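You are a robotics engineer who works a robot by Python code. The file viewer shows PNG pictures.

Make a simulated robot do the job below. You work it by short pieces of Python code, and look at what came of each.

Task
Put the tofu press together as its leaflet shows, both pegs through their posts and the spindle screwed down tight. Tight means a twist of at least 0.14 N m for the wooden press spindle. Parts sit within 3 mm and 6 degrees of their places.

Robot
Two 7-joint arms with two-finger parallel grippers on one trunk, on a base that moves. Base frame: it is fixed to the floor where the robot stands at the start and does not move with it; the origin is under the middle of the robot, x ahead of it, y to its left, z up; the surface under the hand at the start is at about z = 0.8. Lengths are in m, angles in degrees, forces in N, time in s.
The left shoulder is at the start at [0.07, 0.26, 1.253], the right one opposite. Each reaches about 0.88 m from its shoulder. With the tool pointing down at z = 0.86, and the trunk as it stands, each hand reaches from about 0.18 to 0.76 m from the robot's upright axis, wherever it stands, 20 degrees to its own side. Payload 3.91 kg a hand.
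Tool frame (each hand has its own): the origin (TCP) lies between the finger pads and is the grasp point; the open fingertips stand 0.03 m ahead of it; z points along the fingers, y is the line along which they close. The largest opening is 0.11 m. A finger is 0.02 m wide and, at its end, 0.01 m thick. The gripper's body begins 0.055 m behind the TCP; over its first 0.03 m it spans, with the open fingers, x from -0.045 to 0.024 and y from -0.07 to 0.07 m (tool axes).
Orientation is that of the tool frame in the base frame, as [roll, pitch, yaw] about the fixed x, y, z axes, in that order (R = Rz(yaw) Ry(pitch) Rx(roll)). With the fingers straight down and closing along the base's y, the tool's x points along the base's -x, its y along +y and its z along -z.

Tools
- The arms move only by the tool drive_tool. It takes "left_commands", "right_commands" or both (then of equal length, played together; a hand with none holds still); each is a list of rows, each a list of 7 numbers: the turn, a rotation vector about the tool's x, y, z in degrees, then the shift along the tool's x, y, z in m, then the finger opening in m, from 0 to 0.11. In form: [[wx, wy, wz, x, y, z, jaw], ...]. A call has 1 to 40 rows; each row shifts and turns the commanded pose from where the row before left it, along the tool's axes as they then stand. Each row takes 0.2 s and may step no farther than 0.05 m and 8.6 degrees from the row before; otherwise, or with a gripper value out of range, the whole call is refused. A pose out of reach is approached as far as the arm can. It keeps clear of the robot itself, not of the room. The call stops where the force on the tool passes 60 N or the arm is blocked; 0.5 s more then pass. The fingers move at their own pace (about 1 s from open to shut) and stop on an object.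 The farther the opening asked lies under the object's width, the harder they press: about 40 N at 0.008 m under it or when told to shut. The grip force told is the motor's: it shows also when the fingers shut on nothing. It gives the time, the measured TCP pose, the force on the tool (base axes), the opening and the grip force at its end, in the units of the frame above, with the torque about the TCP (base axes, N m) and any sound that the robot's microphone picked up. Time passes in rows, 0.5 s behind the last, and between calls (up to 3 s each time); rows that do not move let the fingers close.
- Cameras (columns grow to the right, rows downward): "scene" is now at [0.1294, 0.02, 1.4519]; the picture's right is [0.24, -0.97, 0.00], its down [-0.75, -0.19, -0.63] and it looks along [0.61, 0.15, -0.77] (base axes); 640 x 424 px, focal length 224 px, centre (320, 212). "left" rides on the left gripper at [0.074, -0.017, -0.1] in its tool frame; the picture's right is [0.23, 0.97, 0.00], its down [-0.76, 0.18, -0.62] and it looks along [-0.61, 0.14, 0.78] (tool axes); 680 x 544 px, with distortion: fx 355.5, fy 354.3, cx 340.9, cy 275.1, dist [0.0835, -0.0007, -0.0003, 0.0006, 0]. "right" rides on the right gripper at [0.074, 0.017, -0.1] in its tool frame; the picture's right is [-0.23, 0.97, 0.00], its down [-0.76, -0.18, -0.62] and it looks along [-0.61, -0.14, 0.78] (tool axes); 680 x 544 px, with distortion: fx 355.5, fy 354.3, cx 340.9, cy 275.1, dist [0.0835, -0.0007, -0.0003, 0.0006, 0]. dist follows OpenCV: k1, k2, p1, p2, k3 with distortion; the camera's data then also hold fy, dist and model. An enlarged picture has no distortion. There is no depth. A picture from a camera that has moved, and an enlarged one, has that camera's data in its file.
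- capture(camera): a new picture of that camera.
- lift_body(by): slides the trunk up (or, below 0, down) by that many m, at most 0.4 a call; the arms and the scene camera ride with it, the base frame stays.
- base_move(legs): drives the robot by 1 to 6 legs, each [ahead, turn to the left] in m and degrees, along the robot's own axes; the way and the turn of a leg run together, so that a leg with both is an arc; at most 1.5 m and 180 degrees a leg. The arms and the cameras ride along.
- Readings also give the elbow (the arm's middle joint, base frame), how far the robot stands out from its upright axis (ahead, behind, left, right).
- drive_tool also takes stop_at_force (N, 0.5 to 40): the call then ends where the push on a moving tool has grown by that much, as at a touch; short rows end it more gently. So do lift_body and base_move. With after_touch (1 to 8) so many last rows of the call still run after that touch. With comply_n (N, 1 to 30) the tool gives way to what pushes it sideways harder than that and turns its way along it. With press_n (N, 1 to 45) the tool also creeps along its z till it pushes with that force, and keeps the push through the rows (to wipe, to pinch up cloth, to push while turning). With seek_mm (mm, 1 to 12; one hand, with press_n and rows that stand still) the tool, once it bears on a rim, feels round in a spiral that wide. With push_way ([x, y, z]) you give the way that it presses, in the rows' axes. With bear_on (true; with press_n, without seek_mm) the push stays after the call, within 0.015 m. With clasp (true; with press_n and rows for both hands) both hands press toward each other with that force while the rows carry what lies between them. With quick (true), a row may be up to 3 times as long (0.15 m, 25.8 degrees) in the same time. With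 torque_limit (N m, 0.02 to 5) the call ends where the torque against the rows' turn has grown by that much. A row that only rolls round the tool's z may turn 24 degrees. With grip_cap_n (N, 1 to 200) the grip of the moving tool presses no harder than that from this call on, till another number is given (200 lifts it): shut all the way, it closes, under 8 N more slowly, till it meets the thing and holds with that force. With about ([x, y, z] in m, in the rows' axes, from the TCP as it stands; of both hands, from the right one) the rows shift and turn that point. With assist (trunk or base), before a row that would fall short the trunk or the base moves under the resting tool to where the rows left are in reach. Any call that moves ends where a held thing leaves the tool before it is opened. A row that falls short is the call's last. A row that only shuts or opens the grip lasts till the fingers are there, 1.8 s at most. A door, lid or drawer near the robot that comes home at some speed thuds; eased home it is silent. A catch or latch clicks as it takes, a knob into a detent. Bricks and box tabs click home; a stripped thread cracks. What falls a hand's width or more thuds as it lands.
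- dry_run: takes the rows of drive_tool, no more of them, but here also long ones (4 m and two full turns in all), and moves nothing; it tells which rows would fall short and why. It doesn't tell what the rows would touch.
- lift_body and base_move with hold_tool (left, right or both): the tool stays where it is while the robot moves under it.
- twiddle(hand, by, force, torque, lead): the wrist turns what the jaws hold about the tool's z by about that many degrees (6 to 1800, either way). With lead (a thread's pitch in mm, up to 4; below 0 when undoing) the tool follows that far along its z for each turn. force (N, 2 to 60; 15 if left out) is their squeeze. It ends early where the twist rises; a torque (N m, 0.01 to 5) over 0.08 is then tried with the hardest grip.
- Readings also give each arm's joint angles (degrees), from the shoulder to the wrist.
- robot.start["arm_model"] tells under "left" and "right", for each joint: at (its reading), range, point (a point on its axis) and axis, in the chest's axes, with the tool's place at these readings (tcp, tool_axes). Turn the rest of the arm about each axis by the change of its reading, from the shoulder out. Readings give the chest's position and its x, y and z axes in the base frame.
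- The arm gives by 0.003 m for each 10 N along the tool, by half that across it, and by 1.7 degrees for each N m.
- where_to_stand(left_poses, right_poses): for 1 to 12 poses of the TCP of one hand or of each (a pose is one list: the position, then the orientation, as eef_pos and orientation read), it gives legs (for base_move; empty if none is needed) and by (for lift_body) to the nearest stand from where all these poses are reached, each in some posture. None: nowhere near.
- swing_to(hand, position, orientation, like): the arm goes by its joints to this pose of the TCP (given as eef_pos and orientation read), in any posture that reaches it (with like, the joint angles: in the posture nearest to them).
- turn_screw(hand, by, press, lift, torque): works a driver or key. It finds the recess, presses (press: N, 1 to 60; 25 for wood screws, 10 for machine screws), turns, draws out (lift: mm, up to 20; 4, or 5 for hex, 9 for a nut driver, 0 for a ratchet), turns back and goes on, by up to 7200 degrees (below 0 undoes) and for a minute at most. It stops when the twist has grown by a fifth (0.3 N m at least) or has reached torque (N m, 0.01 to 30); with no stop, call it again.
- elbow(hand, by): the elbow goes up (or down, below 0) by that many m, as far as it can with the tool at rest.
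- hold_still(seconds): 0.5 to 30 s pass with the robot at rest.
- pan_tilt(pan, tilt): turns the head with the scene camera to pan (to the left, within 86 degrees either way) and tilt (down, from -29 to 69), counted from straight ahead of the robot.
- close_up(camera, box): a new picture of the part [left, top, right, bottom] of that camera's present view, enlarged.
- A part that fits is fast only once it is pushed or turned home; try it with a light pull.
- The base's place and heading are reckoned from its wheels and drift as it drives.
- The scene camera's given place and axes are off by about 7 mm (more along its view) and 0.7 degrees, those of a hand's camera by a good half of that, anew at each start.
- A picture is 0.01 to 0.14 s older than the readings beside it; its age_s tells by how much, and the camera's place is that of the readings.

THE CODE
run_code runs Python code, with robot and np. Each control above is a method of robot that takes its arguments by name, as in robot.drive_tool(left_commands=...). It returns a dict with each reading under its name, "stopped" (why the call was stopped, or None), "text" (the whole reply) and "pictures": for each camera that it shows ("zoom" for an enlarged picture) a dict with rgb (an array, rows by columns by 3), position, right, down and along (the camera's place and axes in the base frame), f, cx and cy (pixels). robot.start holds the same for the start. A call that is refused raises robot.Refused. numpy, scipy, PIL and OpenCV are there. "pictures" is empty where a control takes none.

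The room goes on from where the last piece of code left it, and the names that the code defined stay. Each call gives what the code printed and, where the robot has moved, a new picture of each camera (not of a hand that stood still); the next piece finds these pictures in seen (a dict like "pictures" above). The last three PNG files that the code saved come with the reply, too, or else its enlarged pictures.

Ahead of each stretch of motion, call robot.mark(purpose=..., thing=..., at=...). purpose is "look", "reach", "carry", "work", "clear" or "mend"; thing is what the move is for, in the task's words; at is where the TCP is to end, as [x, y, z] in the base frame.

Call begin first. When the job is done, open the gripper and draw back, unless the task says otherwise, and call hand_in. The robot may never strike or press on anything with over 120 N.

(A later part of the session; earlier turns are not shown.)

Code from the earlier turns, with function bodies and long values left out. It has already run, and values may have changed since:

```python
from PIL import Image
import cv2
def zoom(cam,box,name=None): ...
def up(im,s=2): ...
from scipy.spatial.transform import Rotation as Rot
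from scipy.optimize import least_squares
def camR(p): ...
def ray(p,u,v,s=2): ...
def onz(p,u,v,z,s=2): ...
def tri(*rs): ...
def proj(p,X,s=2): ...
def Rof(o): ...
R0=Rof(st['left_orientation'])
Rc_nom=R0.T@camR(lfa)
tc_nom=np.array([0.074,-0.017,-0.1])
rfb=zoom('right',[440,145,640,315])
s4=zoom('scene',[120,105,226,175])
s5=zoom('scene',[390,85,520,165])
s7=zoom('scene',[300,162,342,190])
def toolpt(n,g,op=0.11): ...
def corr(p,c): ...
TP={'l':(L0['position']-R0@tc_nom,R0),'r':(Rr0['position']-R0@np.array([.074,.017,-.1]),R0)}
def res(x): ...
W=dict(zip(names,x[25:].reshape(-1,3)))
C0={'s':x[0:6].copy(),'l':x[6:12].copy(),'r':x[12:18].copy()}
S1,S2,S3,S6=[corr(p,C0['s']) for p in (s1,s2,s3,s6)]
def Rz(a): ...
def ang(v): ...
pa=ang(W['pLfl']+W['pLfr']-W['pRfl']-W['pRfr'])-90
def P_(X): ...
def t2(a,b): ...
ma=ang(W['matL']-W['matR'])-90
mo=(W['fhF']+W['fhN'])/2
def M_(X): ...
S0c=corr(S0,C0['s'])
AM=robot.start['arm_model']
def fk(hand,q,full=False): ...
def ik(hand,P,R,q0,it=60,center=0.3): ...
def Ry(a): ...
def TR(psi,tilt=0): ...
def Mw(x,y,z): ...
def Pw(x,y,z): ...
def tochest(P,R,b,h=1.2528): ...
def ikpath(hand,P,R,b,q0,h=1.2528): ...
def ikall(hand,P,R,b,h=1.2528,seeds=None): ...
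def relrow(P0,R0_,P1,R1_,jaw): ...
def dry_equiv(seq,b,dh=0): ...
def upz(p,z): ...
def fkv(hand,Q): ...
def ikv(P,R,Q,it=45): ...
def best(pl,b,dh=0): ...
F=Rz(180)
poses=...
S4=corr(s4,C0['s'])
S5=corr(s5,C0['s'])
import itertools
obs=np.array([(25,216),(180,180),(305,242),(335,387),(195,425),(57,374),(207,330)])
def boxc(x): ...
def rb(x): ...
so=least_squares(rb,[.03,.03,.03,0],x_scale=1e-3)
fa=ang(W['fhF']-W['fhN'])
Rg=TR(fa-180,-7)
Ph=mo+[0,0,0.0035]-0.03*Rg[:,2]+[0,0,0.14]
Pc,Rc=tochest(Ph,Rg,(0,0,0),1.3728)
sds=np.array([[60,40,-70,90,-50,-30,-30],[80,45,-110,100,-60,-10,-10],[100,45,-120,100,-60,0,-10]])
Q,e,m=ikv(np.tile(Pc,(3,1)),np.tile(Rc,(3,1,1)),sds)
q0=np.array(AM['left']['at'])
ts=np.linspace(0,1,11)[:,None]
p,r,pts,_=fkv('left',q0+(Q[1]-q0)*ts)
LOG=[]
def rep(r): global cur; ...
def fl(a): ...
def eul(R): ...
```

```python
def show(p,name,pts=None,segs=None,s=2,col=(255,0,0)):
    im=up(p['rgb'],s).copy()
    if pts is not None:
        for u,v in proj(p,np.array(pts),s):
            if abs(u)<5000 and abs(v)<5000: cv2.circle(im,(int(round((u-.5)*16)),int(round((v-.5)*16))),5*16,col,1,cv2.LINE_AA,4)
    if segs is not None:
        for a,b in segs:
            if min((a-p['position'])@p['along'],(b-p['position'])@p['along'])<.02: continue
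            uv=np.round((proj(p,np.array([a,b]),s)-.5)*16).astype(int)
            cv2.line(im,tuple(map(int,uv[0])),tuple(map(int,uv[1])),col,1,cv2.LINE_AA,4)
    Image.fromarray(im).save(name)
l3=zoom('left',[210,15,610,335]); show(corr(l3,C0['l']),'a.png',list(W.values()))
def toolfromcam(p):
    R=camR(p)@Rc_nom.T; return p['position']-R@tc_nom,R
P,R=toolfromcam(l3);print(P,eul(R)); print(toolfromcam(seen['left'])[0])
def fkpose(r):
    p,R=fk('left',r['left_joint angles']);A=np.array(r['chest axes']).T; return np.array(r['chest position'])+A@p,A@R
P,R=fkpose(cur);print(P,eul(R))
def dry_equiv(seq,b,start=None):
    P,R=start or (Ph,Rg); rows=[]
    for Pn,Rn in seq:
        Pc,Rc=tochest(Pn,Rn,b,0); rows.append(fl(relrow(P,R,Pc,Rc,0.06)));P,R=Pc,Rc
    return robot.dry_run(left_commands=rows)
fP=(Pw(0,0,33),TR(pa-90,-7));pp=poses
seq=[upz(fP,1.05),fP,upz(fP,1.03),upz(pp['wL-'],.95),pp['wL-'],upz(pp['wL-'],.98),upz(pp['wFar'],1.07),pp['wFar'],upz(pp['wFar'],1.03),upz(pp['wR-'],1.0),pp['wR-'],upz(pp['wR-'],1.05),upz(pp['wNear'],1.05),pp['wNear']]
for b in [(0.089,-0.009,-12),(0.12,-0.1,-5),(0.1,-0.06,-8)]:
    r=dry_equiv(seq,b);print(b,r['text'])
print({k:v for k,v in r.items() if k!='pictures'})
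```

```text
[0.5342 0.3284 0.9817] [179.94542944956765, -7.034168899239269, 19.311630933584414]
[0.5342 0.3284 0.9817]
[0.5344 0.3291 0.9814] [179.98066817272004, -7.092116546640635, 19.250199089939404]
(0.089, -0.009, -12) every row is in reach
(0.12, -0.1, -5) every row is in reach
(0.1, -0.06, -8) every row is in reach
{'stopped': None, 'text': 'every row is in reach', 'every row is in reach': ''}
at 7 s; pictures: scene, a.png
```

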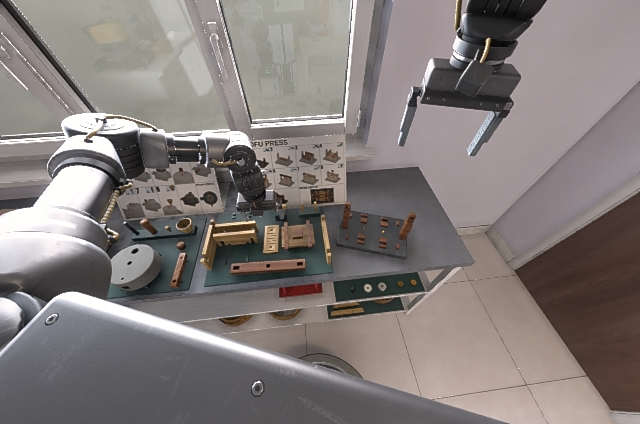

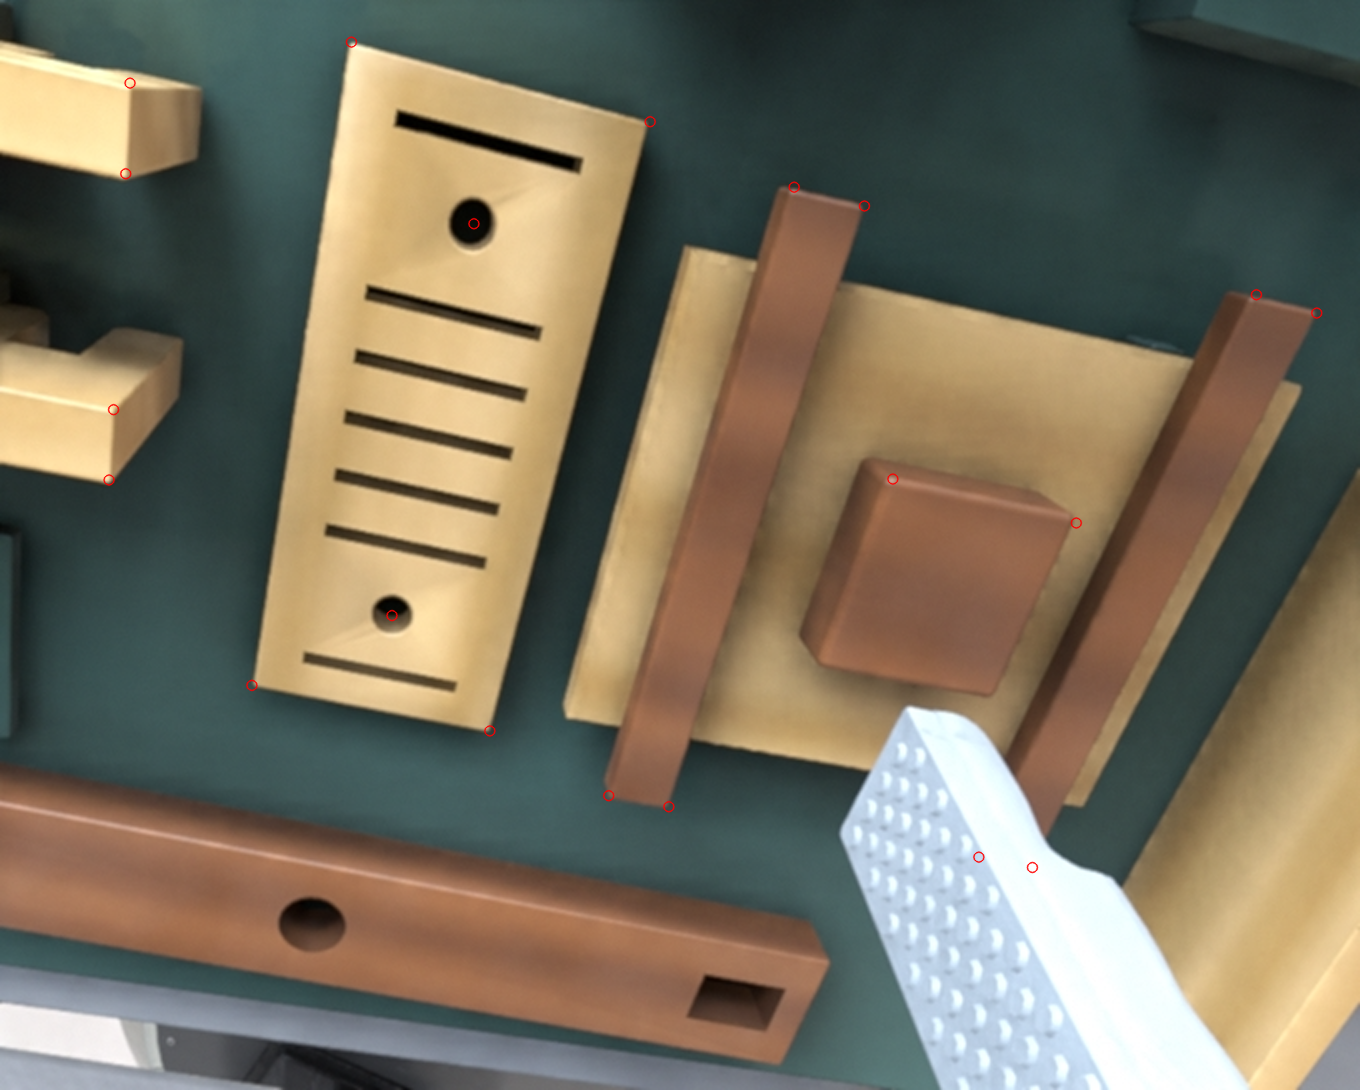

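```python
from scipy.spatial.transform import Slerp
from scipy.ndimage import gaussian_filter1d
def now():
    p=robot.capture(camera='left')['pictures']['left']; return toolfromcam(p)
def plan(start,wps,jaw,v=0.04,w=7.5,blend=0.02,jaw0=None):
    # wps: list of (P,R); smooth path with eased ends; returns poses per row
    Ps=[start[0]]+[p for p,_ in wps];Rs=[start[1]]+[r for _,r in wps]
    dP=[];dq=[]
    for i in range(len(wps)):
        a=np.degrees(Rot.from_matrix(Rs[i].T@Rs[i+1]).magnitude());n=max(int(50*max(np.linalg.norm(Ps[i+1]-Ps[i])/v,a/w)),2)
        t=np.arange(n)/n;dP+=list(Ps[i]+t[:,None]*(Ps[i+1]-Ps[i]));dq+=list(Slerp([0,1],Rot.from_matrix([Rs[i],Rs[i+1]]))(t).as_quat())
    dP.append(Ps[-1]);dq.append(Rot.from_matrix(Rs[-1]).as_quat());dP=np.array(dP);dq=np.array(dq)
    for i in range(1,len(dq)):
        if dq[i]@dq[i-1]<0: dq[i]*=-1
    X=np.c_[dP,dq]
    if len(wps)>1 and blend>0:
        sg=50*blend/v/2;k=min(int(4*sg)+1,len(X)-1)
        X=gaussian_filter1d(np.vstack([2*X[0]-X[k:0:-1],X,2*X[-1]-X[-2:-k-2:-1]]),sg,axis=0,mode='nearest')[k:-k]
    L=(len(X)-1)/50
    n=1
    while True:
        sp=np.minimum(1,np.minimum(np.arange(1,n+1),np.arange(n,0,-1))*0.36)
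        if sp.sum()>=L: break
        n+=1
    s=np.cumsum(sp)/sp.sum()*(len(X)-1)
    Y=np.array([np.interp(s,np.arange(len(X)),X[:,j]) for j in range(7)]).T
    out=[(y[:3],Rot.from_quat(y[3:]).as_matrix()) for y in Y];out[-1]=wps[-1]
    return out
def torows(start,ps,jaw):
    P,R=start;rows=[]
    for i,(p,r) in enumerate(ps):
        rows.append(fl(relrow(P,R,p,r,jaw(i,len(ps)) if callable(jaw) else jaw)));P,R=p,r
    return rows
def err(tgt):
    P,R=now();print('  tool err mm',((P-tgt[0])*1000).round(2),'deg',np.degrees(Rot.from_matrix(R@tgt[1].T).as_rotvec()).round(2));return P,R
def move(wps,jaw,v=0.04,w=7.5,blend=0.02,start=None,extra=[],dry=False,**kw):
    global cmd
    s=start or cmd;rows=torows(s,plan(s,wps,jaw,v,w,blend),jaw)+extra
    d=robot.dry_run(left_commands=rows)['text']
    if dry or 'every row is in reach' not in d: print(len(rows),'rows; DRY:',d);return None
    r=rep(robot.drive_tool(left_commands=rows,**kw));cmd=wps[-1];a=err(cmd)
    if r['stopped']: cmd=a
    return r
cmd=(Ph,Rg)
Pg=Ph-[0,0,.14]
move([(Pg+[0,0,.033],Rg)],0.0605,v=0.03)
l4=zoom('left',[170,30,570,350]); show(corr(l4,C0['l']),'a.png',list(W.values()))
```

```text
t 8.6 pos [0.534, 0.3273, 0.8753] ori [179.9, -7.0, 19.1] F [-0.2, -0.2, -0.6] T [0.0, -0.01, -0.03] open 0.0602 grip 0.1 q [73.0, 36.7, -111.1, 82.0, -54.0, -15.5, -26.2] elb [0.3755, 0.4624, 1.2666] stopped None
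["left joints allow a turn about the tool's z of: [160.0, -220.0]"]
  tool err mm [-0.78 -0.23  1.24] deg [-0.18  0.08  0.11]
at 9 s; pictures: scene, left, a.png
```

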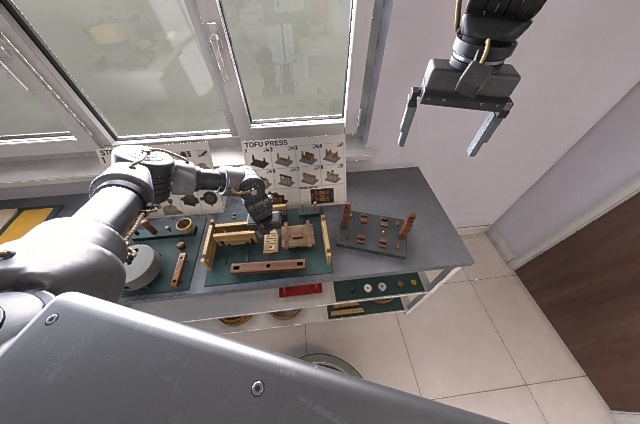

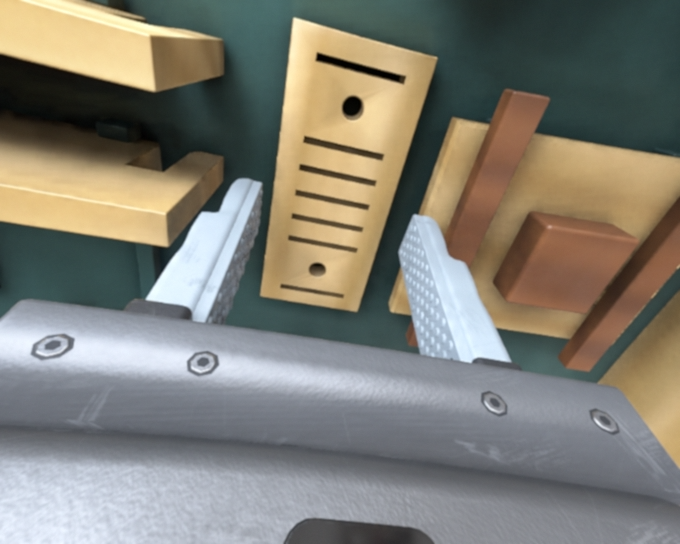

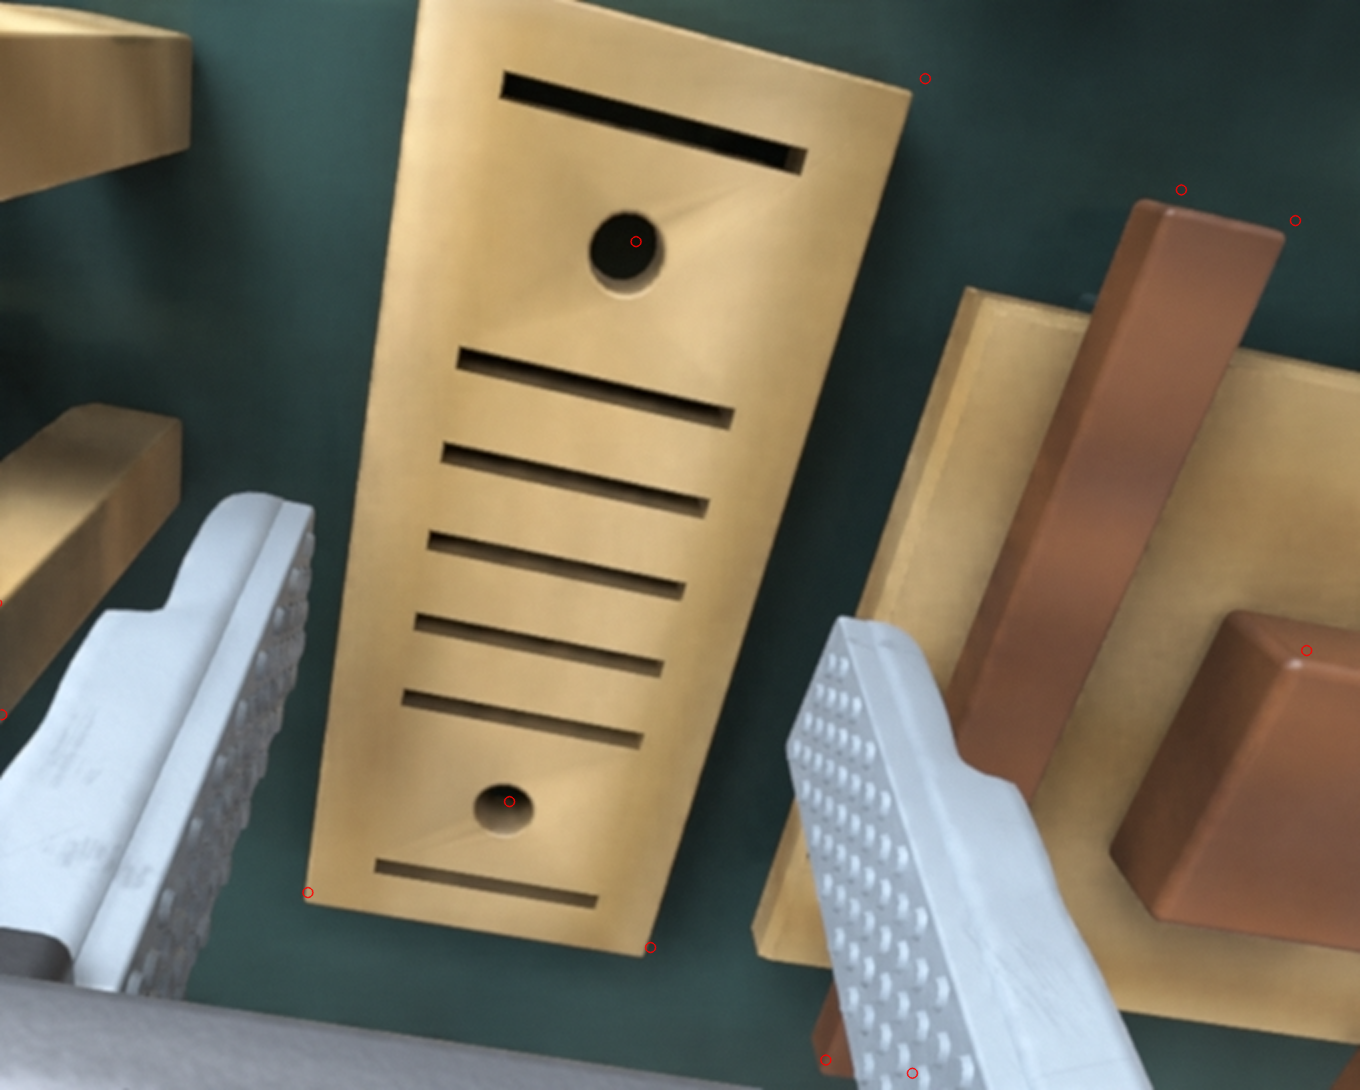

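```python
CL=C0['l'].copy()
def camat(p,P,R,c=None):
    c=CL if c is None else c
    q=dict(p);Rn=R@Rc_nom;q['position']=P+R@tc_nom+Rn@c[3:];q['right'],q['down'],q['along']=(Rn@Rot.from_rotvec(c[:3]).as_matrix()).T;return q
def pnp_tool(obs,P,R,sr=0.15):
    def f(x):
        Rr=Rot.from_rotvec(x[3:]).as_matrix()@R
        return np.r_[np.concatenate([(proj(camat(p,P+x[:3],Rr),X)[0]-uv)/2 for p,X,uv in obs]),x[3:]/np.radians(sr),x[:3]/.02]
    s=least_squares(f,np.zeros(6),x_scale=1e-3);print('  pnp d mm',(s.x[:3]*1000).round(2),'deg',np.degrees(s.x[3:]).round(2),'rms',round(2*np.sqrt(np.mean(s.fun[:-6]**2)),2))
    return P+s.x[:3],Rot.from_rotvec(s.x[3:]).as_matrix()@R
o3={'fFL':(349,41),'fFR':(648,122),'fNL':(253,686),'fNR':(491,731),'fhF':(472,224),'fhN':(392,614),'e1a':(110,482),'e1b':(113,410),'e2a':(125,178),'e2b':(130,85),'batLF1':(863,206),'batRF1':(1316,313),'batLN1':(669,807)}
o4={'fFR':(913,92),'fNL':(304,902),'fNR':(644,957),'fhF':(626,254),'fhN':(504,809),'batLF1':(1285,234),'batLF2':(1169,206)}
pnp_tool([(l3,W[n],uv) for n,uv in o3.items()],Ph,Rg)
pnp_tool([(l4,W[n],uv) for n,uv in o4.items()],*cmd)
print(cmd[0],toolfromcam(l4)[0],fkpose(cur)[0],cur['left_eef_pos'],now()[0],toolfromcam(seen['left'])[0], cur['pictures'].keys())
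```

```text
pnp d mm [0.26 0.53 0.26] deg [-0.05  0.03  0.03] rms 0.96
  pnp d mm [ 0.94 -0.53  0.86] deg [-0.    0.07  0.01] rms 1.16
[0.5343 0.3279 0.8748] [0.5335 0.3277 0.876 ] [0.5346 0.328  0.8741] [0.534, 0.3273, 0.8753] [0.5335 0.3277 0.876 ] [0.5335 0.3277 0.876 ] dict_keys([])
at 9 s; pictures: none, as the robot has not moved
```

```python
est=pnp_tool([(l4,W[n],uv) for n,uv in o4.items()],*cmd)
r=move([(Pg,Rg)],0.0605,v=0.008,start=est,stop_at_force=6)
if r and not r['stopped']:
    rep(robot.drive_tool(left_commands=[[0,0,0,0,0,0,0.047]]*2))
l5=zoom('left',[170,0,570,340]); show(camat(l5,*cmd),'a.png',list(W.values()))
```

```text
pnp d mm [ 0.94 -0.53  0.86] deg [-0.    0.07  0.01] rms 1.16
t 10.7 pos [0.5334, 0.328, 0.8425] ori [179.9, -7.0, 19.1] F [0.3, 0.0, -0.3] T [0.02, 0.03, 0.01] open 0.0602 grip 0.1 q [69.4, 34.9, -111.6, 76.9, -50.2, -15.4, -29.2] elb [0.3726, 0.4509, 1.2472] stopped None
["left joints allow a turn about the tool's z of: [160.0, -360.0]"]
  tool err mm [-0.32  0.55 -0.05] deg [-0.25 -0.07  0.09]
t 11.8 pos [0.5336, 0.328, 0.8422] ori [179.9, -7.0, 19.1] F [0.1, 0.0, 1.0] T [-0.03, 0.05, -0.02] open 0.0548 grip 39.3 q [69.4, 34.9, -111.6, 76.8, -50.2, -15.3, -29.3] elb [0.3726, 0.4509, 1.2472] stopped None
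["left joints allow a turn about the tool's z of: [160.0, -360.0]"]
at 12 s; pictures: scene, left, a.png
```

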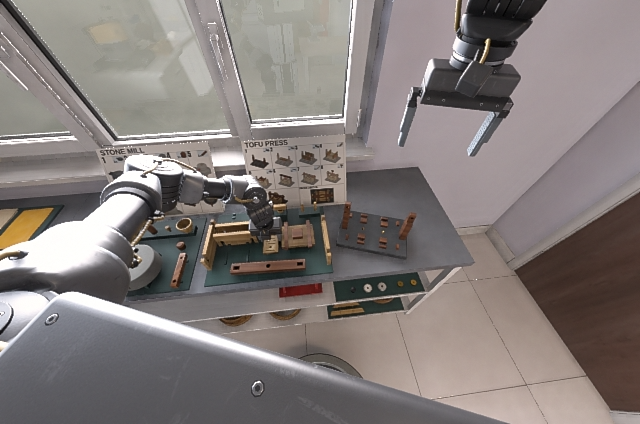

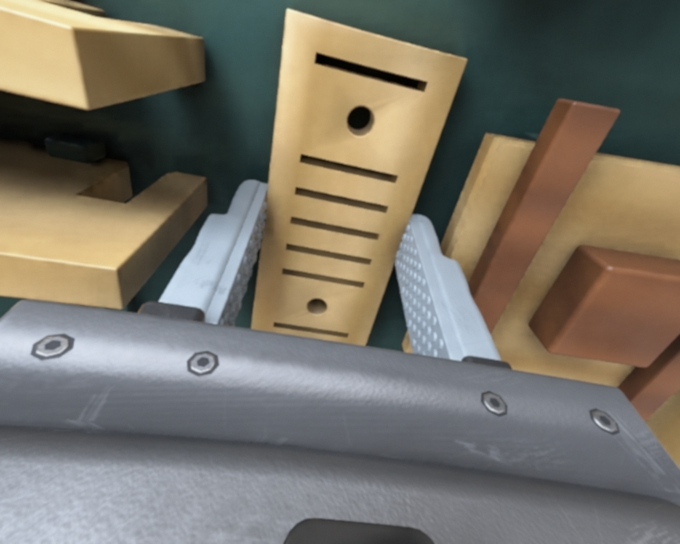

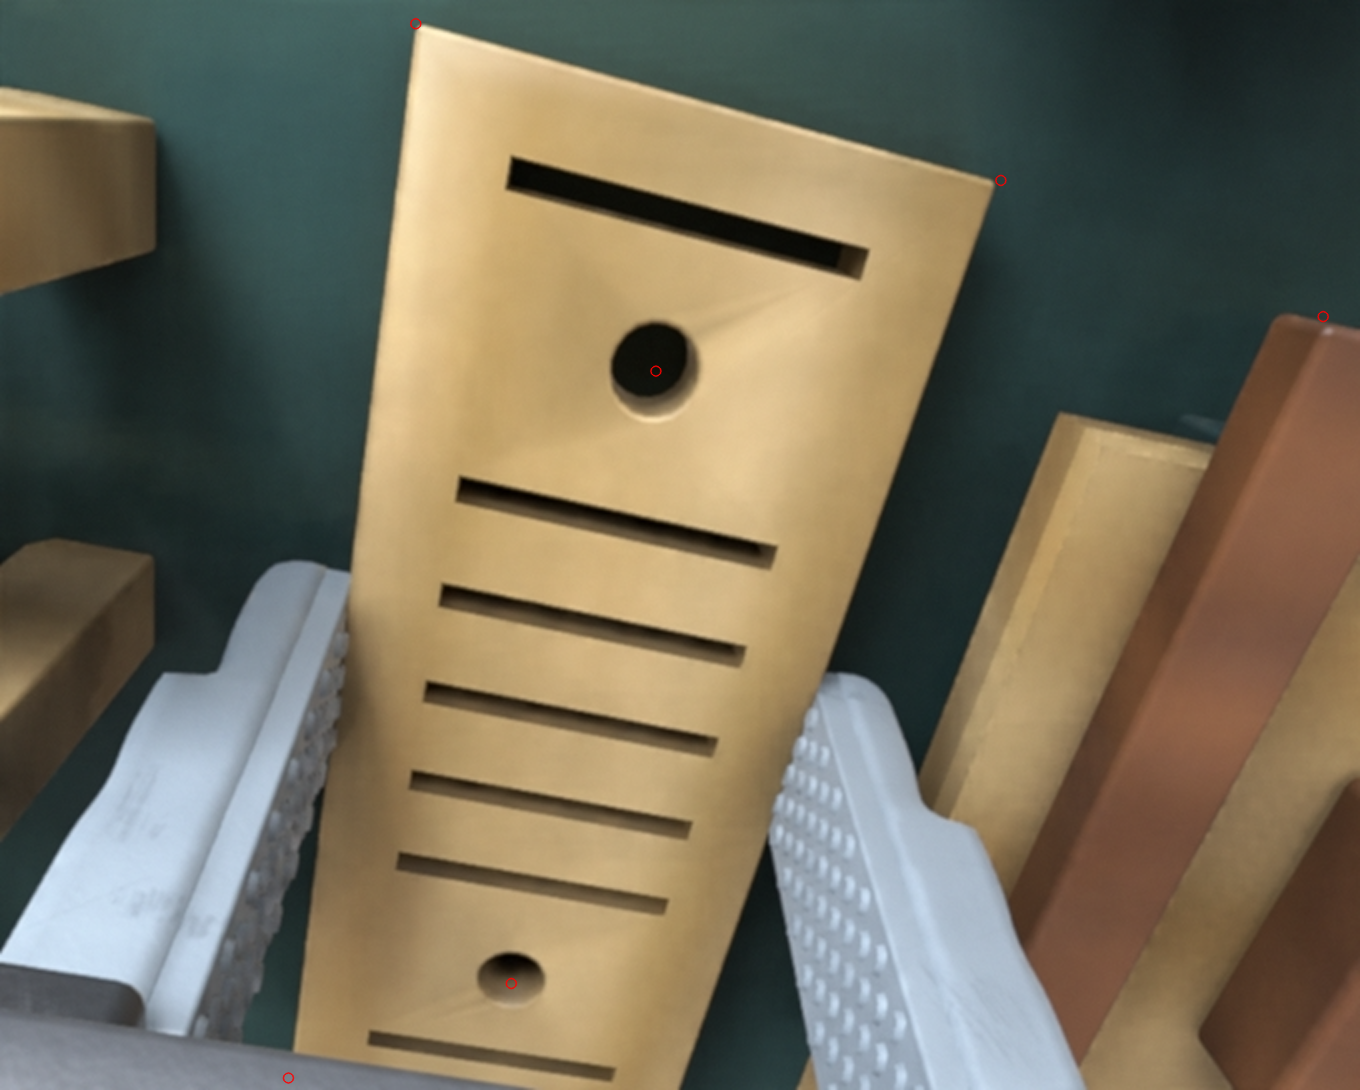

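```python
def Ty(a): return Ry(a)
def chk(seq,b): return dry_equiv([upz(fP,1.05)]+seq,b,cmd)['text'][:230]
for b in [(0.089,-0.009,-12),(0.098,-0.013,-15),(0.12,-0.1,-5)]:
    print(b)
    e1=(Mw(0,159,75),TR(ma-90,28));eL=(Pw(-30,70,75),TR(pa,28));eR=(Pw(-30,-70,75),TR(pa,28))
    print(' e a',chk([upz(e1,.98),e1,upz(e1,1.0),upz(eR,1.07),eR,upz(eR,1.03),upz(e1,.98),e1,upz(e1,1.0),upz(eL,1.07),eL],b))
    e1=(Mw(0,104,75),TR(ma-90,-20));eL=(Pw(-25,70,75),TR(pa,20)@F);eR=(Pw(-25,-70,75),TR(pa,20)@F)
    print(' e b',chk([upz(e1,.98),e1,upz(e1,1.0),upz(eR,1.07),eR,upz(eR,1.03),upz(e1,.98),e1,upz(e1,1.0),upz(eL,1.07),eL],b))
    lid=(Mw(-4,-106,55),TR(ma-90));bm=pp['beam']
    print(' lid,beam',chk([upz(lid,.95),lid,upz(lid,1.03),(Pw(0,0,230),TR(pa-90)),(Pw(0,0,100),TR(pa-90)),(Pw(0,0,200),TR(pa-90)),upz(bm,.93),bm,upz(bm,.95),(Pw(0,0,220),TR(pa-90)),(Pw(0,0,135),TR(pa-90))],b))
    pg=(Mw(100,-188,88),TR(0,45));pg2=(Mw(100,-134,88),TR(0,45))
    print(' peg45',chk([upz(pg,.98),pg,upz(pg,1.03),(Pw(-110,114,200),TR(pa,45)@Rz(90)),pp['pegR0'],pp['pegR'],pp['pegR0'],(Pw(-110,114,200),TR(pa,45)@Rz(90)),upz(pg2,1.0),pg2,upz(pg2,1.03)],b))
    print(' peg45-',chk([upz(pg,.98),pg,upz(pg,1.03),(Pw(-110,114,200),TR(pa,45)@Rz(-90)),pp['pegR0'],pp['pegR'],pp['pegR0'],(Pw(-110,114,200),TR(pa,45)@Rz(-90)),upz(pg2,1.0),pg2,upz(pg2,1.03)],b))
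    print(' peg45L',chk([upz(pg,.98),pg,upz(pg,1.03),(Pw(-60,200,200),TR(pa,45)@Rz(90)),(Pw(-110,114,142),TR(pa,45)@F),pp['pegL']],b))
```

```text
(0.089, -0.009, -12)
 e a left hand would fall short: row 5, 6, 7, 8, 11, 12 (row 5: joint 5, 7 at its end (1 is at the shoulder); short by 0.219 m and 25.0 degrees; another posture of the arm reaches the last pose; with assist the robot looks for a place 
 e b left hand would fall short: row 5 (row 5: the arm would meet the other arm; short by 0.064 m and 12.0 degrees; another posture of the arm reaches the last pose; with assist the robot looks for a place from which the rows are in re
 lid,beam every row is in reach
 peg45 left hand would fall short: row 5, 6, 8, 9, 10 (row 5: joint 5, 7 at its end (1 is at the shoulder); short by 0.133 m and 60.0 degrees; another posture of the arm reaches the last pose; with assist the robot looks for a place from
 peg45- left hand would fall short: row 5, 6, 7, 8, 9, 11 (row 5: joint 5, 7 at its end (1 is at the shoulder); short by 0.174 m and 80.0 degrees; another posture of the arm reaches the last pose; with assist the robot looks for a place f
 peg45L left hand would fall short: row 5, 6 (row 5: joint 3, 5 at its end (1 is at the shoulder); short by 0.005 m and 3.0 degrees; another posture of the arm reaches the last pose; with assist the robot looks for a place from which the 
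(0.098, -0.013, -15)
 e a left hand would fall short: row 5, 6, 7, 8, 11, 12 (row 5: joint 3, 7 at its end (1 is at the shoulder); short by 0.232 m and 26.0 degrees; another posture of the arm reaches the last pose; with assist the robot looks for a place 
 e b left hand would fall short: row 5 (row 5: the arm would meet the other arm; short by 0.02 m and 4.0 degrees; another posture of the arm reaches the last pose; with assist the robot looks for a place from which the rows are in reac
 lid,beam every row is in reach
 peg45 left hand would fall short: row 5, 6, 8, 9, 10 (row 5: joint 5, 7 at its end (1 is at the shoulder); short by 0.161 m and 72.0 degrees; another posture of the arm reaches the last pose; with assist the robot looks for a place from
 peg45- left hand would fall short: row 5, 6, 7, 8, 9, 10 (row 5: joint 5, 7 at its end (1 is at the shoulder); short by 0.179 m and 82.0 degrees; another posture of the arm reaches the last pose; with assist the robot looks for a place f
 peg45L left hand would fall short: row 5, 6, 7 (row 5: joint 3, 5, 7 at its end (1 is at the shoulder); short by 0.028 m and 22.0 degrees; another posture of the arm reaches the last pose; with assist the robot looks for a place from whi
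(0.12, -0.1, -5)
 e a left hand would fall short: row 5, 6, 7, 8, 11, 12 (row 5: joint 7 at its end (1 is at the shoulder); short by 0.181 m and 20.0 degrees; another posture of the arm reaches the last pose; with assist the robot looks for a place fro
 e b every row is in reach
 lid,beam every row is in reach
 peg45 left hand would fall short: row 5, 6, 8, 9, 10 (row 5: joint 5, 7 at its end (1 is at the shoulder); short by 0.079 m and 35.0 degrees; another posture of the arm reaches the last pose; with assist the robot looks for a place from
 peg45- left hand would fall short: row 5, 6, 7, 8, 9, 10, 11, 12 (row 5: joint 5, 7 at its end (1 is at the shoulder); short by 0.137 m and 64.0 degrees; another posture of the arm reaches the last pose; with assist the robot looks for a
 peg45L left hand would fall short: row 6, 7 (row 6: joint 3, 5 at its end (1 is at the shoulder); short by 0.105 m and 82.0 degrees; another posture of the arm reaches the last pose; with assist the robot looks for a place from which the
at 12 s; pictures: scene
```

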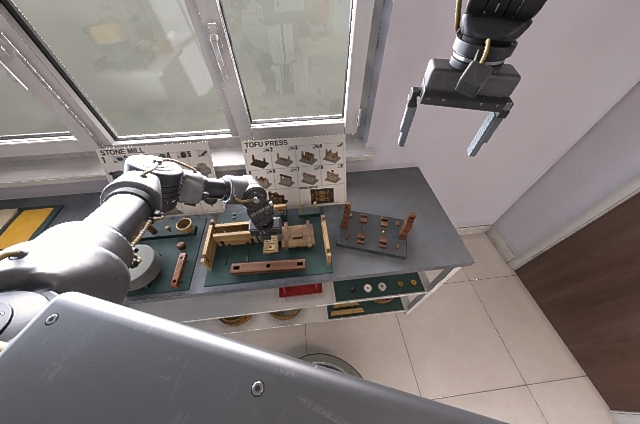

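```python
def arc(d,a):
    t=np.radians(a);return (d*np.sin(t)/t,d*(1-np.cos(t))/t,a)
for b in [arc(.09,-14),arc(.09,-17),arc(.07,-17),arc(.07,-20),arc(.05,-20)]:
    print(np.round(b,3))
    print(' walls',dry_equiv(seq,b,cmd)['text'][:200])
    e1=(Mw(0,104,75),TR(ma-90,-20));eL=(Pw(-25,70,75),TR(pa,20)@F);eR=(Pw(-25,-70,75),TR(pa,20)@F)
    print(' e b',chk([upz(e1,.98),e1,upz(e1,1.0),upz(eR,1.05),eR,upz(eR,1.03),upz(e1,.98),e1,upz(e1,1.0),upz(eL,1.07),eL],b))
    print(' lid,beam',chk([upz(lid,.95),lid,upz(lid,1.03),(Pw(0,0,230),TR(pa-90)),(Pw(0,0,100),TR(pa-90)),(Pw(0,0,200),TR(pa-90)),upz(bm,.93),bm,upz(bm,.95),(Pw(0,0,220),TR(pa-90)),(Pw(0,0,135),TR(pa-90))],b))
```

```text
[  0.089  -0.011 -14.   ]
 walls every row is in reach
 e b left hand would fall short: row 5 (row 5: the arm would meet the other arm; short by 0.009 m and 2.0 degrees; another posture of the arm reaches the last pose; with assist the robot looks for a place from which the rows are in rea
 lid,beam every row is in reach
[  0.089  -0.013 -17.   ]
 walls every row is in reach
 e b every row is in reach
 lid,beam every row is in reach
[  0.069  -0.01  -17.   ]
 walls every row is in reach
 e b every row is in reach
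 lid,beam every row is in reach
[  0.069  -0.012 -20.   ]
 walls every row is in reach
 e b every row is in reach
 lid,beam every row is in reach
[  0.049  -0.009 -20.   ]
 walls every row is in reach
 e b every row is in reach
 lid,beam every row is in reach
at 12 s; pictures: scene
```

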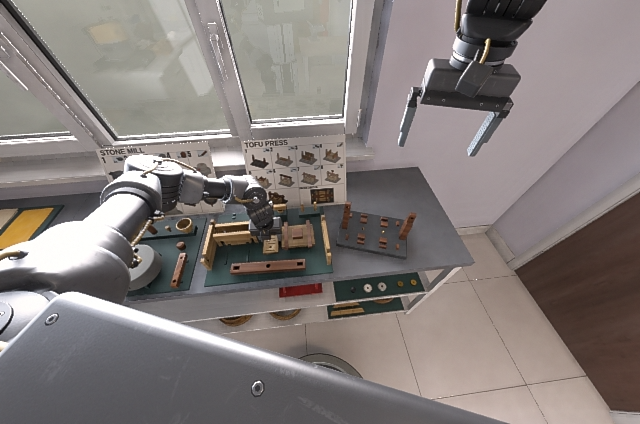

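```python
Rp=TR(pa-90,-7); Pp=Pw(0,0,3.5)-0.03*Rp[:,2]
robot.mark(purpose='carry',thing='floor board onto the pins of the press base',at=fl(Pp))
r=move([(Pg+[0,0,.085],Rg),(Pg+[-.01,0,.19],TR(fa-150,-7))],0.047,v=0.03)
if r and not r['stopped']:
    rep(robot.base_move(legs=[[0.07,-19]])); print(cur['robot x, y, heading'],cur['chest position'])
    cmd=now()
```

```text
t 14.1 pos [0.5221, 0.3305, 1.0289] ori [179.9, -6.9, 49.2] F [-0.1, 0.2, -0.7] T [-0.03, -0.01, -0.02] open 0.0548 grip 39.9 q [92.6, 40.7, -111.8, 101.1, -72.1, -8.4, 19.2] elb [0.3769, 0.4843, 1.3752] stopped None
["left joints allow a turn about the tool's z of: [200.0, -150.0]"]
  tool err mm [-2.72  1.55 -1.88] deg [-0.18 -0.04  0.03]
t 16.3 pos [0.6675, 0.1309, 1.0286] ori [179.9, -7.0, 30.2] F [-0.2, 0.1, -0.6] T [-0.02, 0.01, 0.01] open 0.0548 grip 39.8 q [92.5, 40.7, -111.7, 101.0, -72.1, -8.5, 19.1] elb [0.5818, 0.3222, 1.3768] stopped None
[0.0646, -0.0099, -19.3] [0.0656, -0.0094, 1.3733]
at 16 s; pictures: scene, right, left
```

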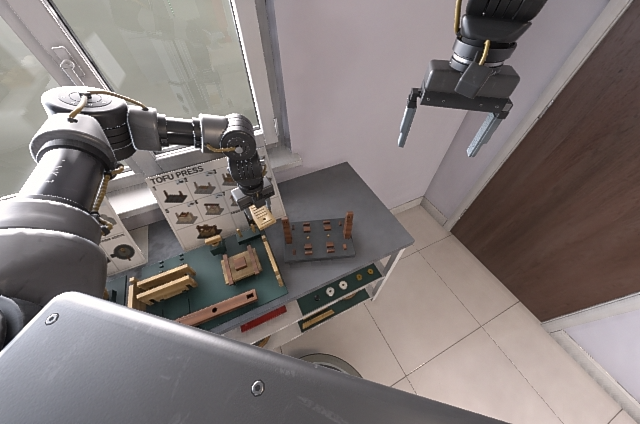

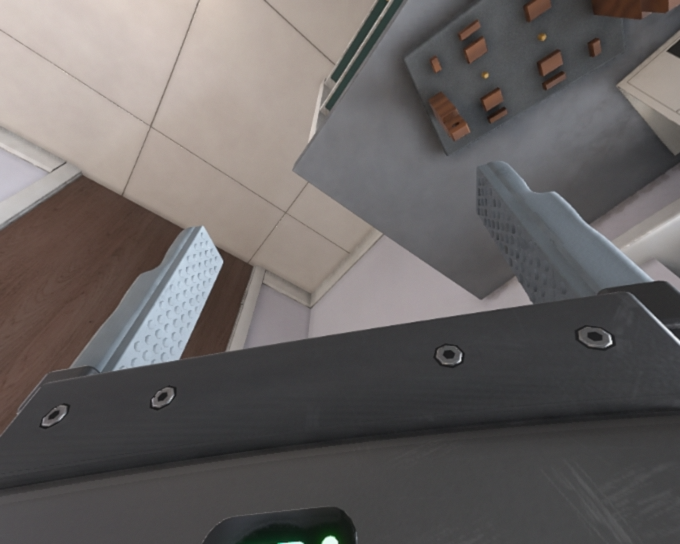

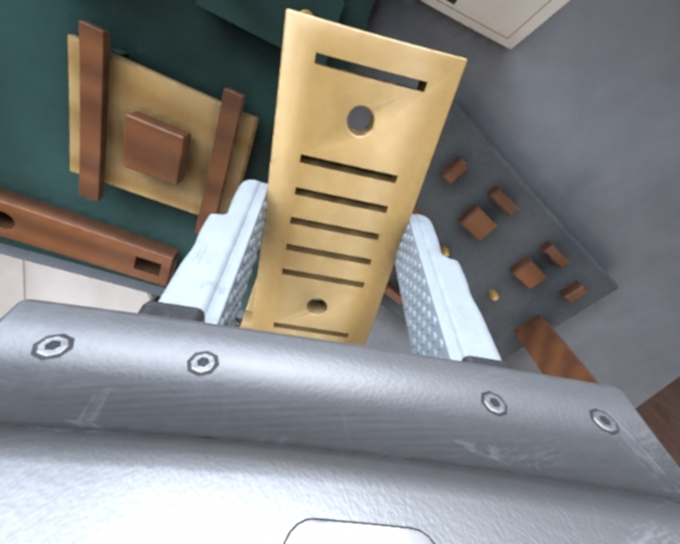

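```python
print(cmd[0],eul(cmd[1]),fkpose(cur)[0])
l6=zoom('left',[400,120,660,360]); show(corr(l6,CL),'a.png',list(W.values()))
l7=zoom('left',[20,10,320,290]); show(corr(l7,CL),'b.png',list(W.values()))
s8=zoom('scene',[265,200,371,270]); show(corr(s8,C0['s']),'c.png',list(W.values()))
```

```text
[0.6683 0.1322 1.0304] [179.85739644986725, -6.863771040454944, 30.293718217982043] [0.6667 0.1319 1.0289]
at 16 s; pictures: a.png, b.png, c.png
```

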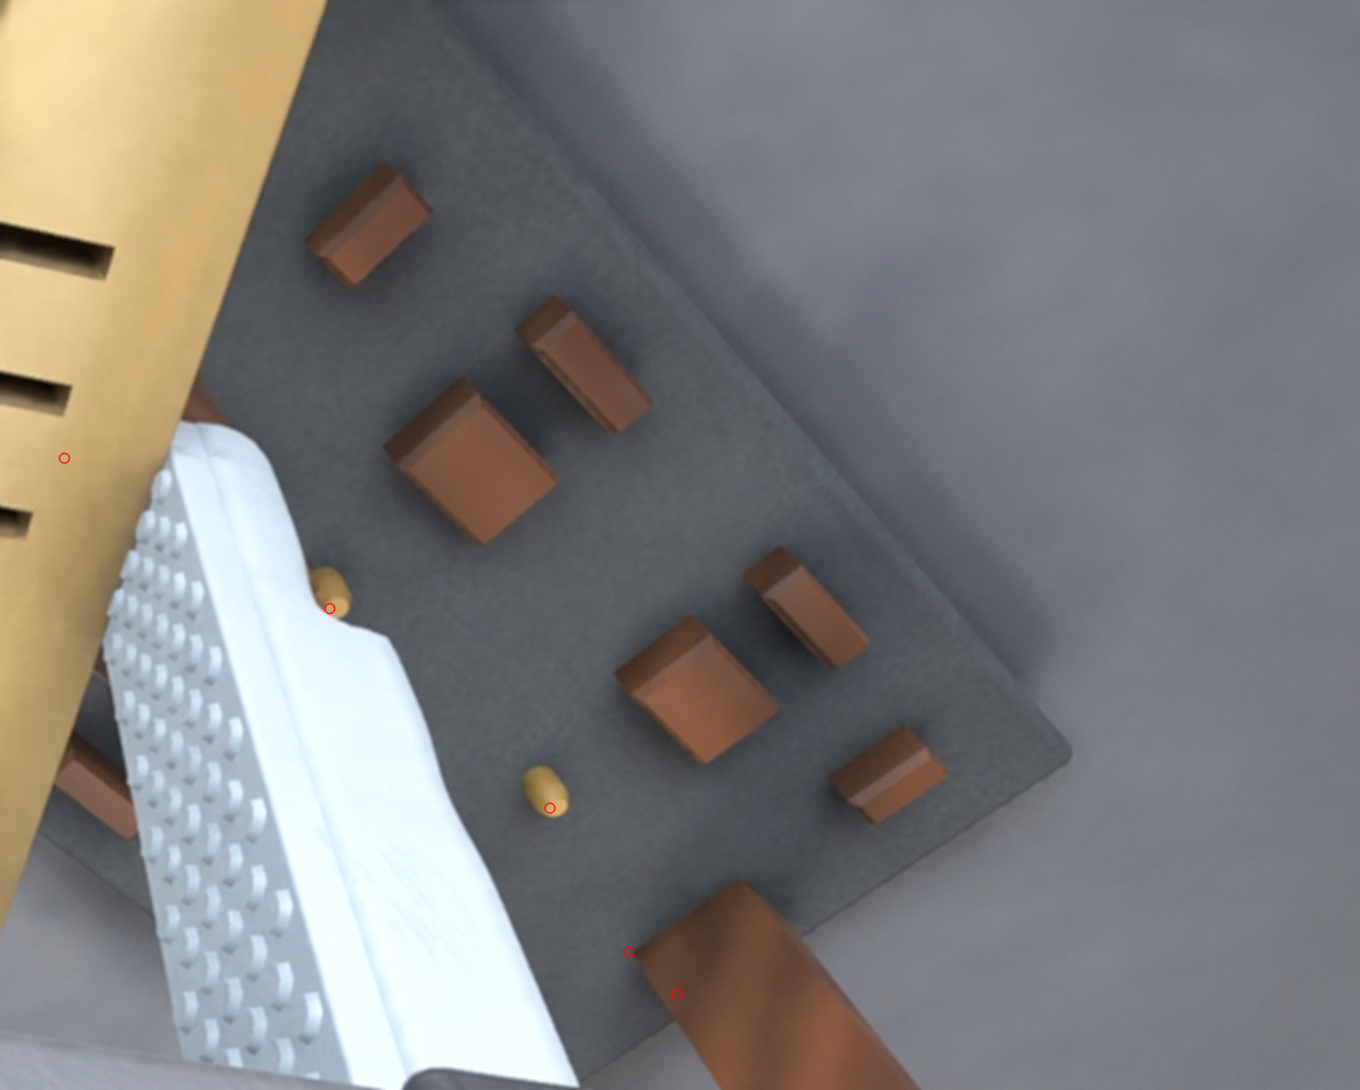

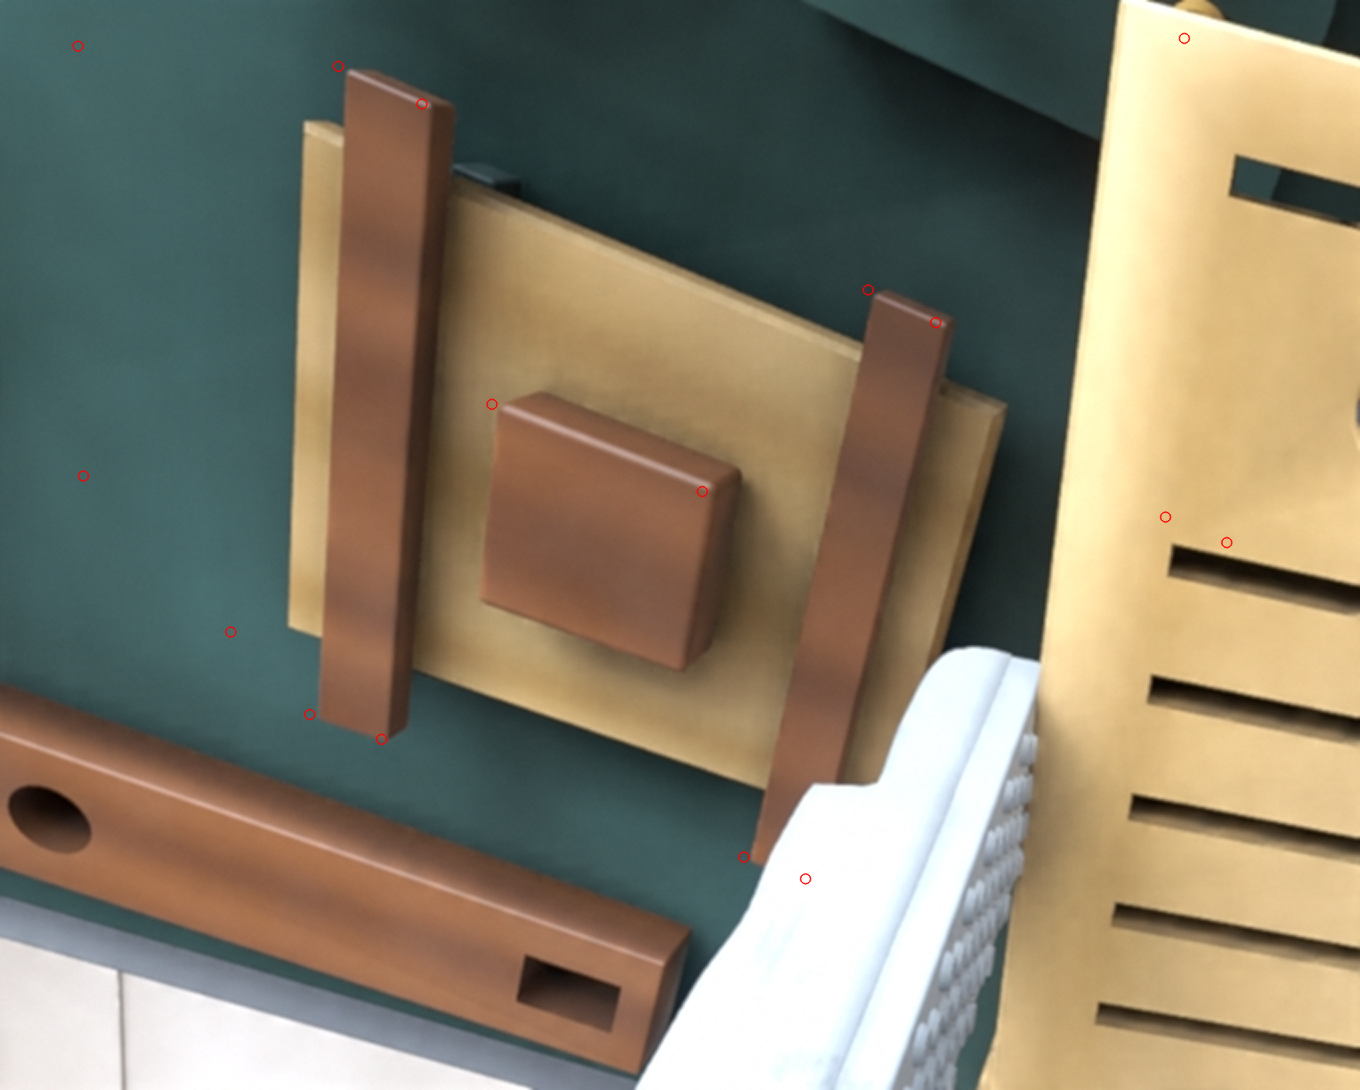

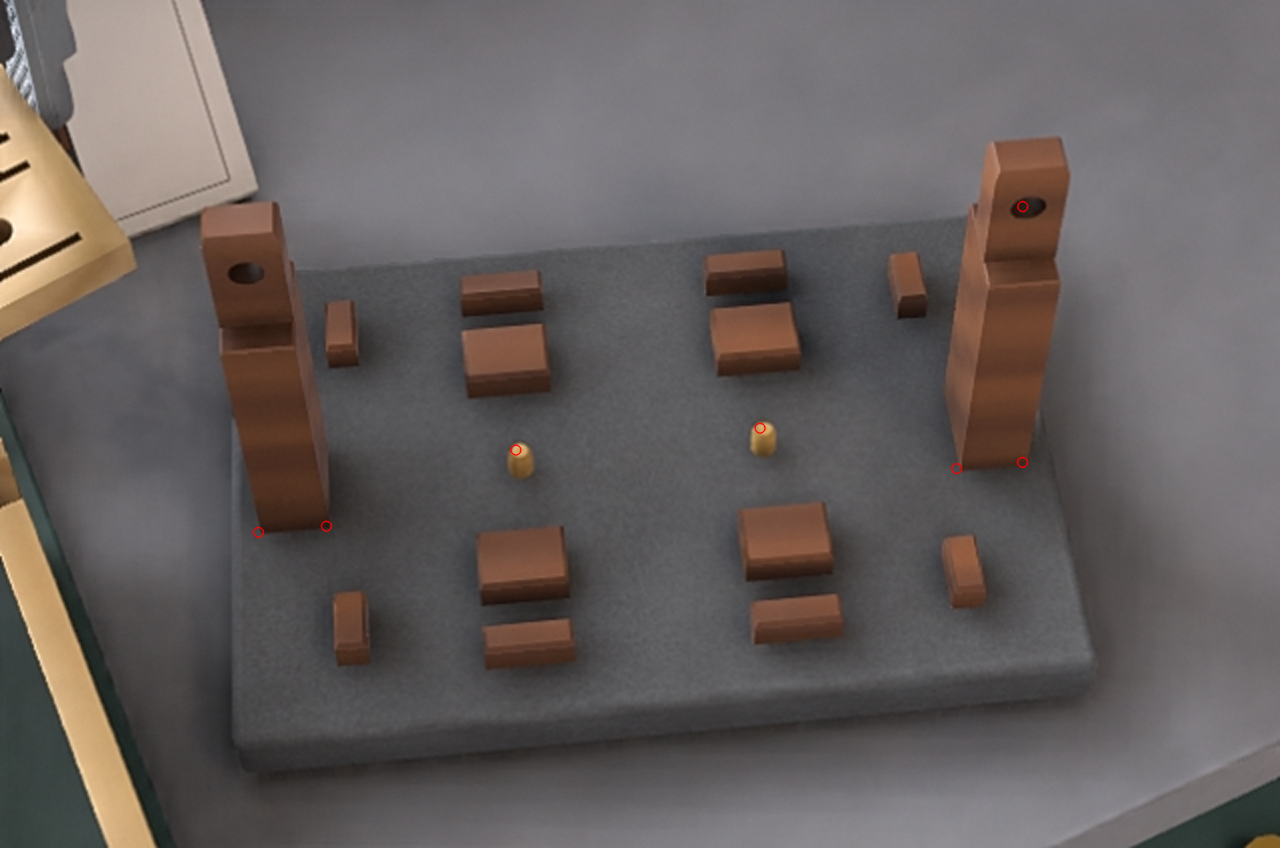

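```python
est=pnp_tool([(l6,W['pinR'],(556,809)),(l6,W['pRfl'],(634,954)),(l7,W['batLF2'],(347,71)),(l7,W['batLF1'],(431,108)),(l7,W['batRF2'],(875,294)),(l7,W['batRF1'],(943,326)),(l7,W['batLN2'],(319,718)),(l7,W['batLN1'],(388,741)),(l7,W['batRN2'],(751,860))],*cmd)
move([(Pp+[0,0,.168],Rp),(Pp+[0,0,.028],Rp)],0.047,v=0.035,start=est,blend=.03)
def rect(x0,x1,y0,y1,z,f=None):
    f=f or Pw;c=[f(x0,y0,z),f(x1,y0,z),f(x1,y1,z),f(x0,y1,z)];return [(c[i],c[(i+1)%4]) for i in range(4)]
basesegs=[]
for sx in (-1,1):
  for sy in (-1,1):
    basesegs+=rect(sx*29.5,sx*49.4,sy*28,sy*56,0)+rect(sx*62.8,sx*71,sy*28,sy*56,0)+rect(sx*46.5,sx*65.5,sy*92,sy*102,0)
for sy in (-1,1): basesegs+=rect(-15.5,15.5,sy*103,sy*124.8,0)
l8=zoom('left',[90,0,630,400]); show(camat(l8,*cmd),'a.png',[W['pinL'],W['pinR']],basesegs)
```

```text
pnp d mm [-0.41  1.25 -0.  ] deg [ 0.02  0.02 -0.04] rms 0.65
t 19.5 pos [0.6661, -0.0632, 0.8844] ori [179.7, -7.2, 90.8] F [-0.9, 0.5, 0.0] T [0.03, 0.03, -0.02] open 0.0548 grip 39.9 q [76.9, 0.7, -122.4, 50.1, -63.2, 7.3, 74.9] elb [0.5535, 0.0723, 1.2727] stopped None
["left joints allow a turn about the tool's z of: [260.0, -120.0]"]
  tool err mm [ 0.94 -1.97 -1.87] deg [ 0.11 -0.29 -0.22]
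at 20 s; pictures: scene, left, a.png
```

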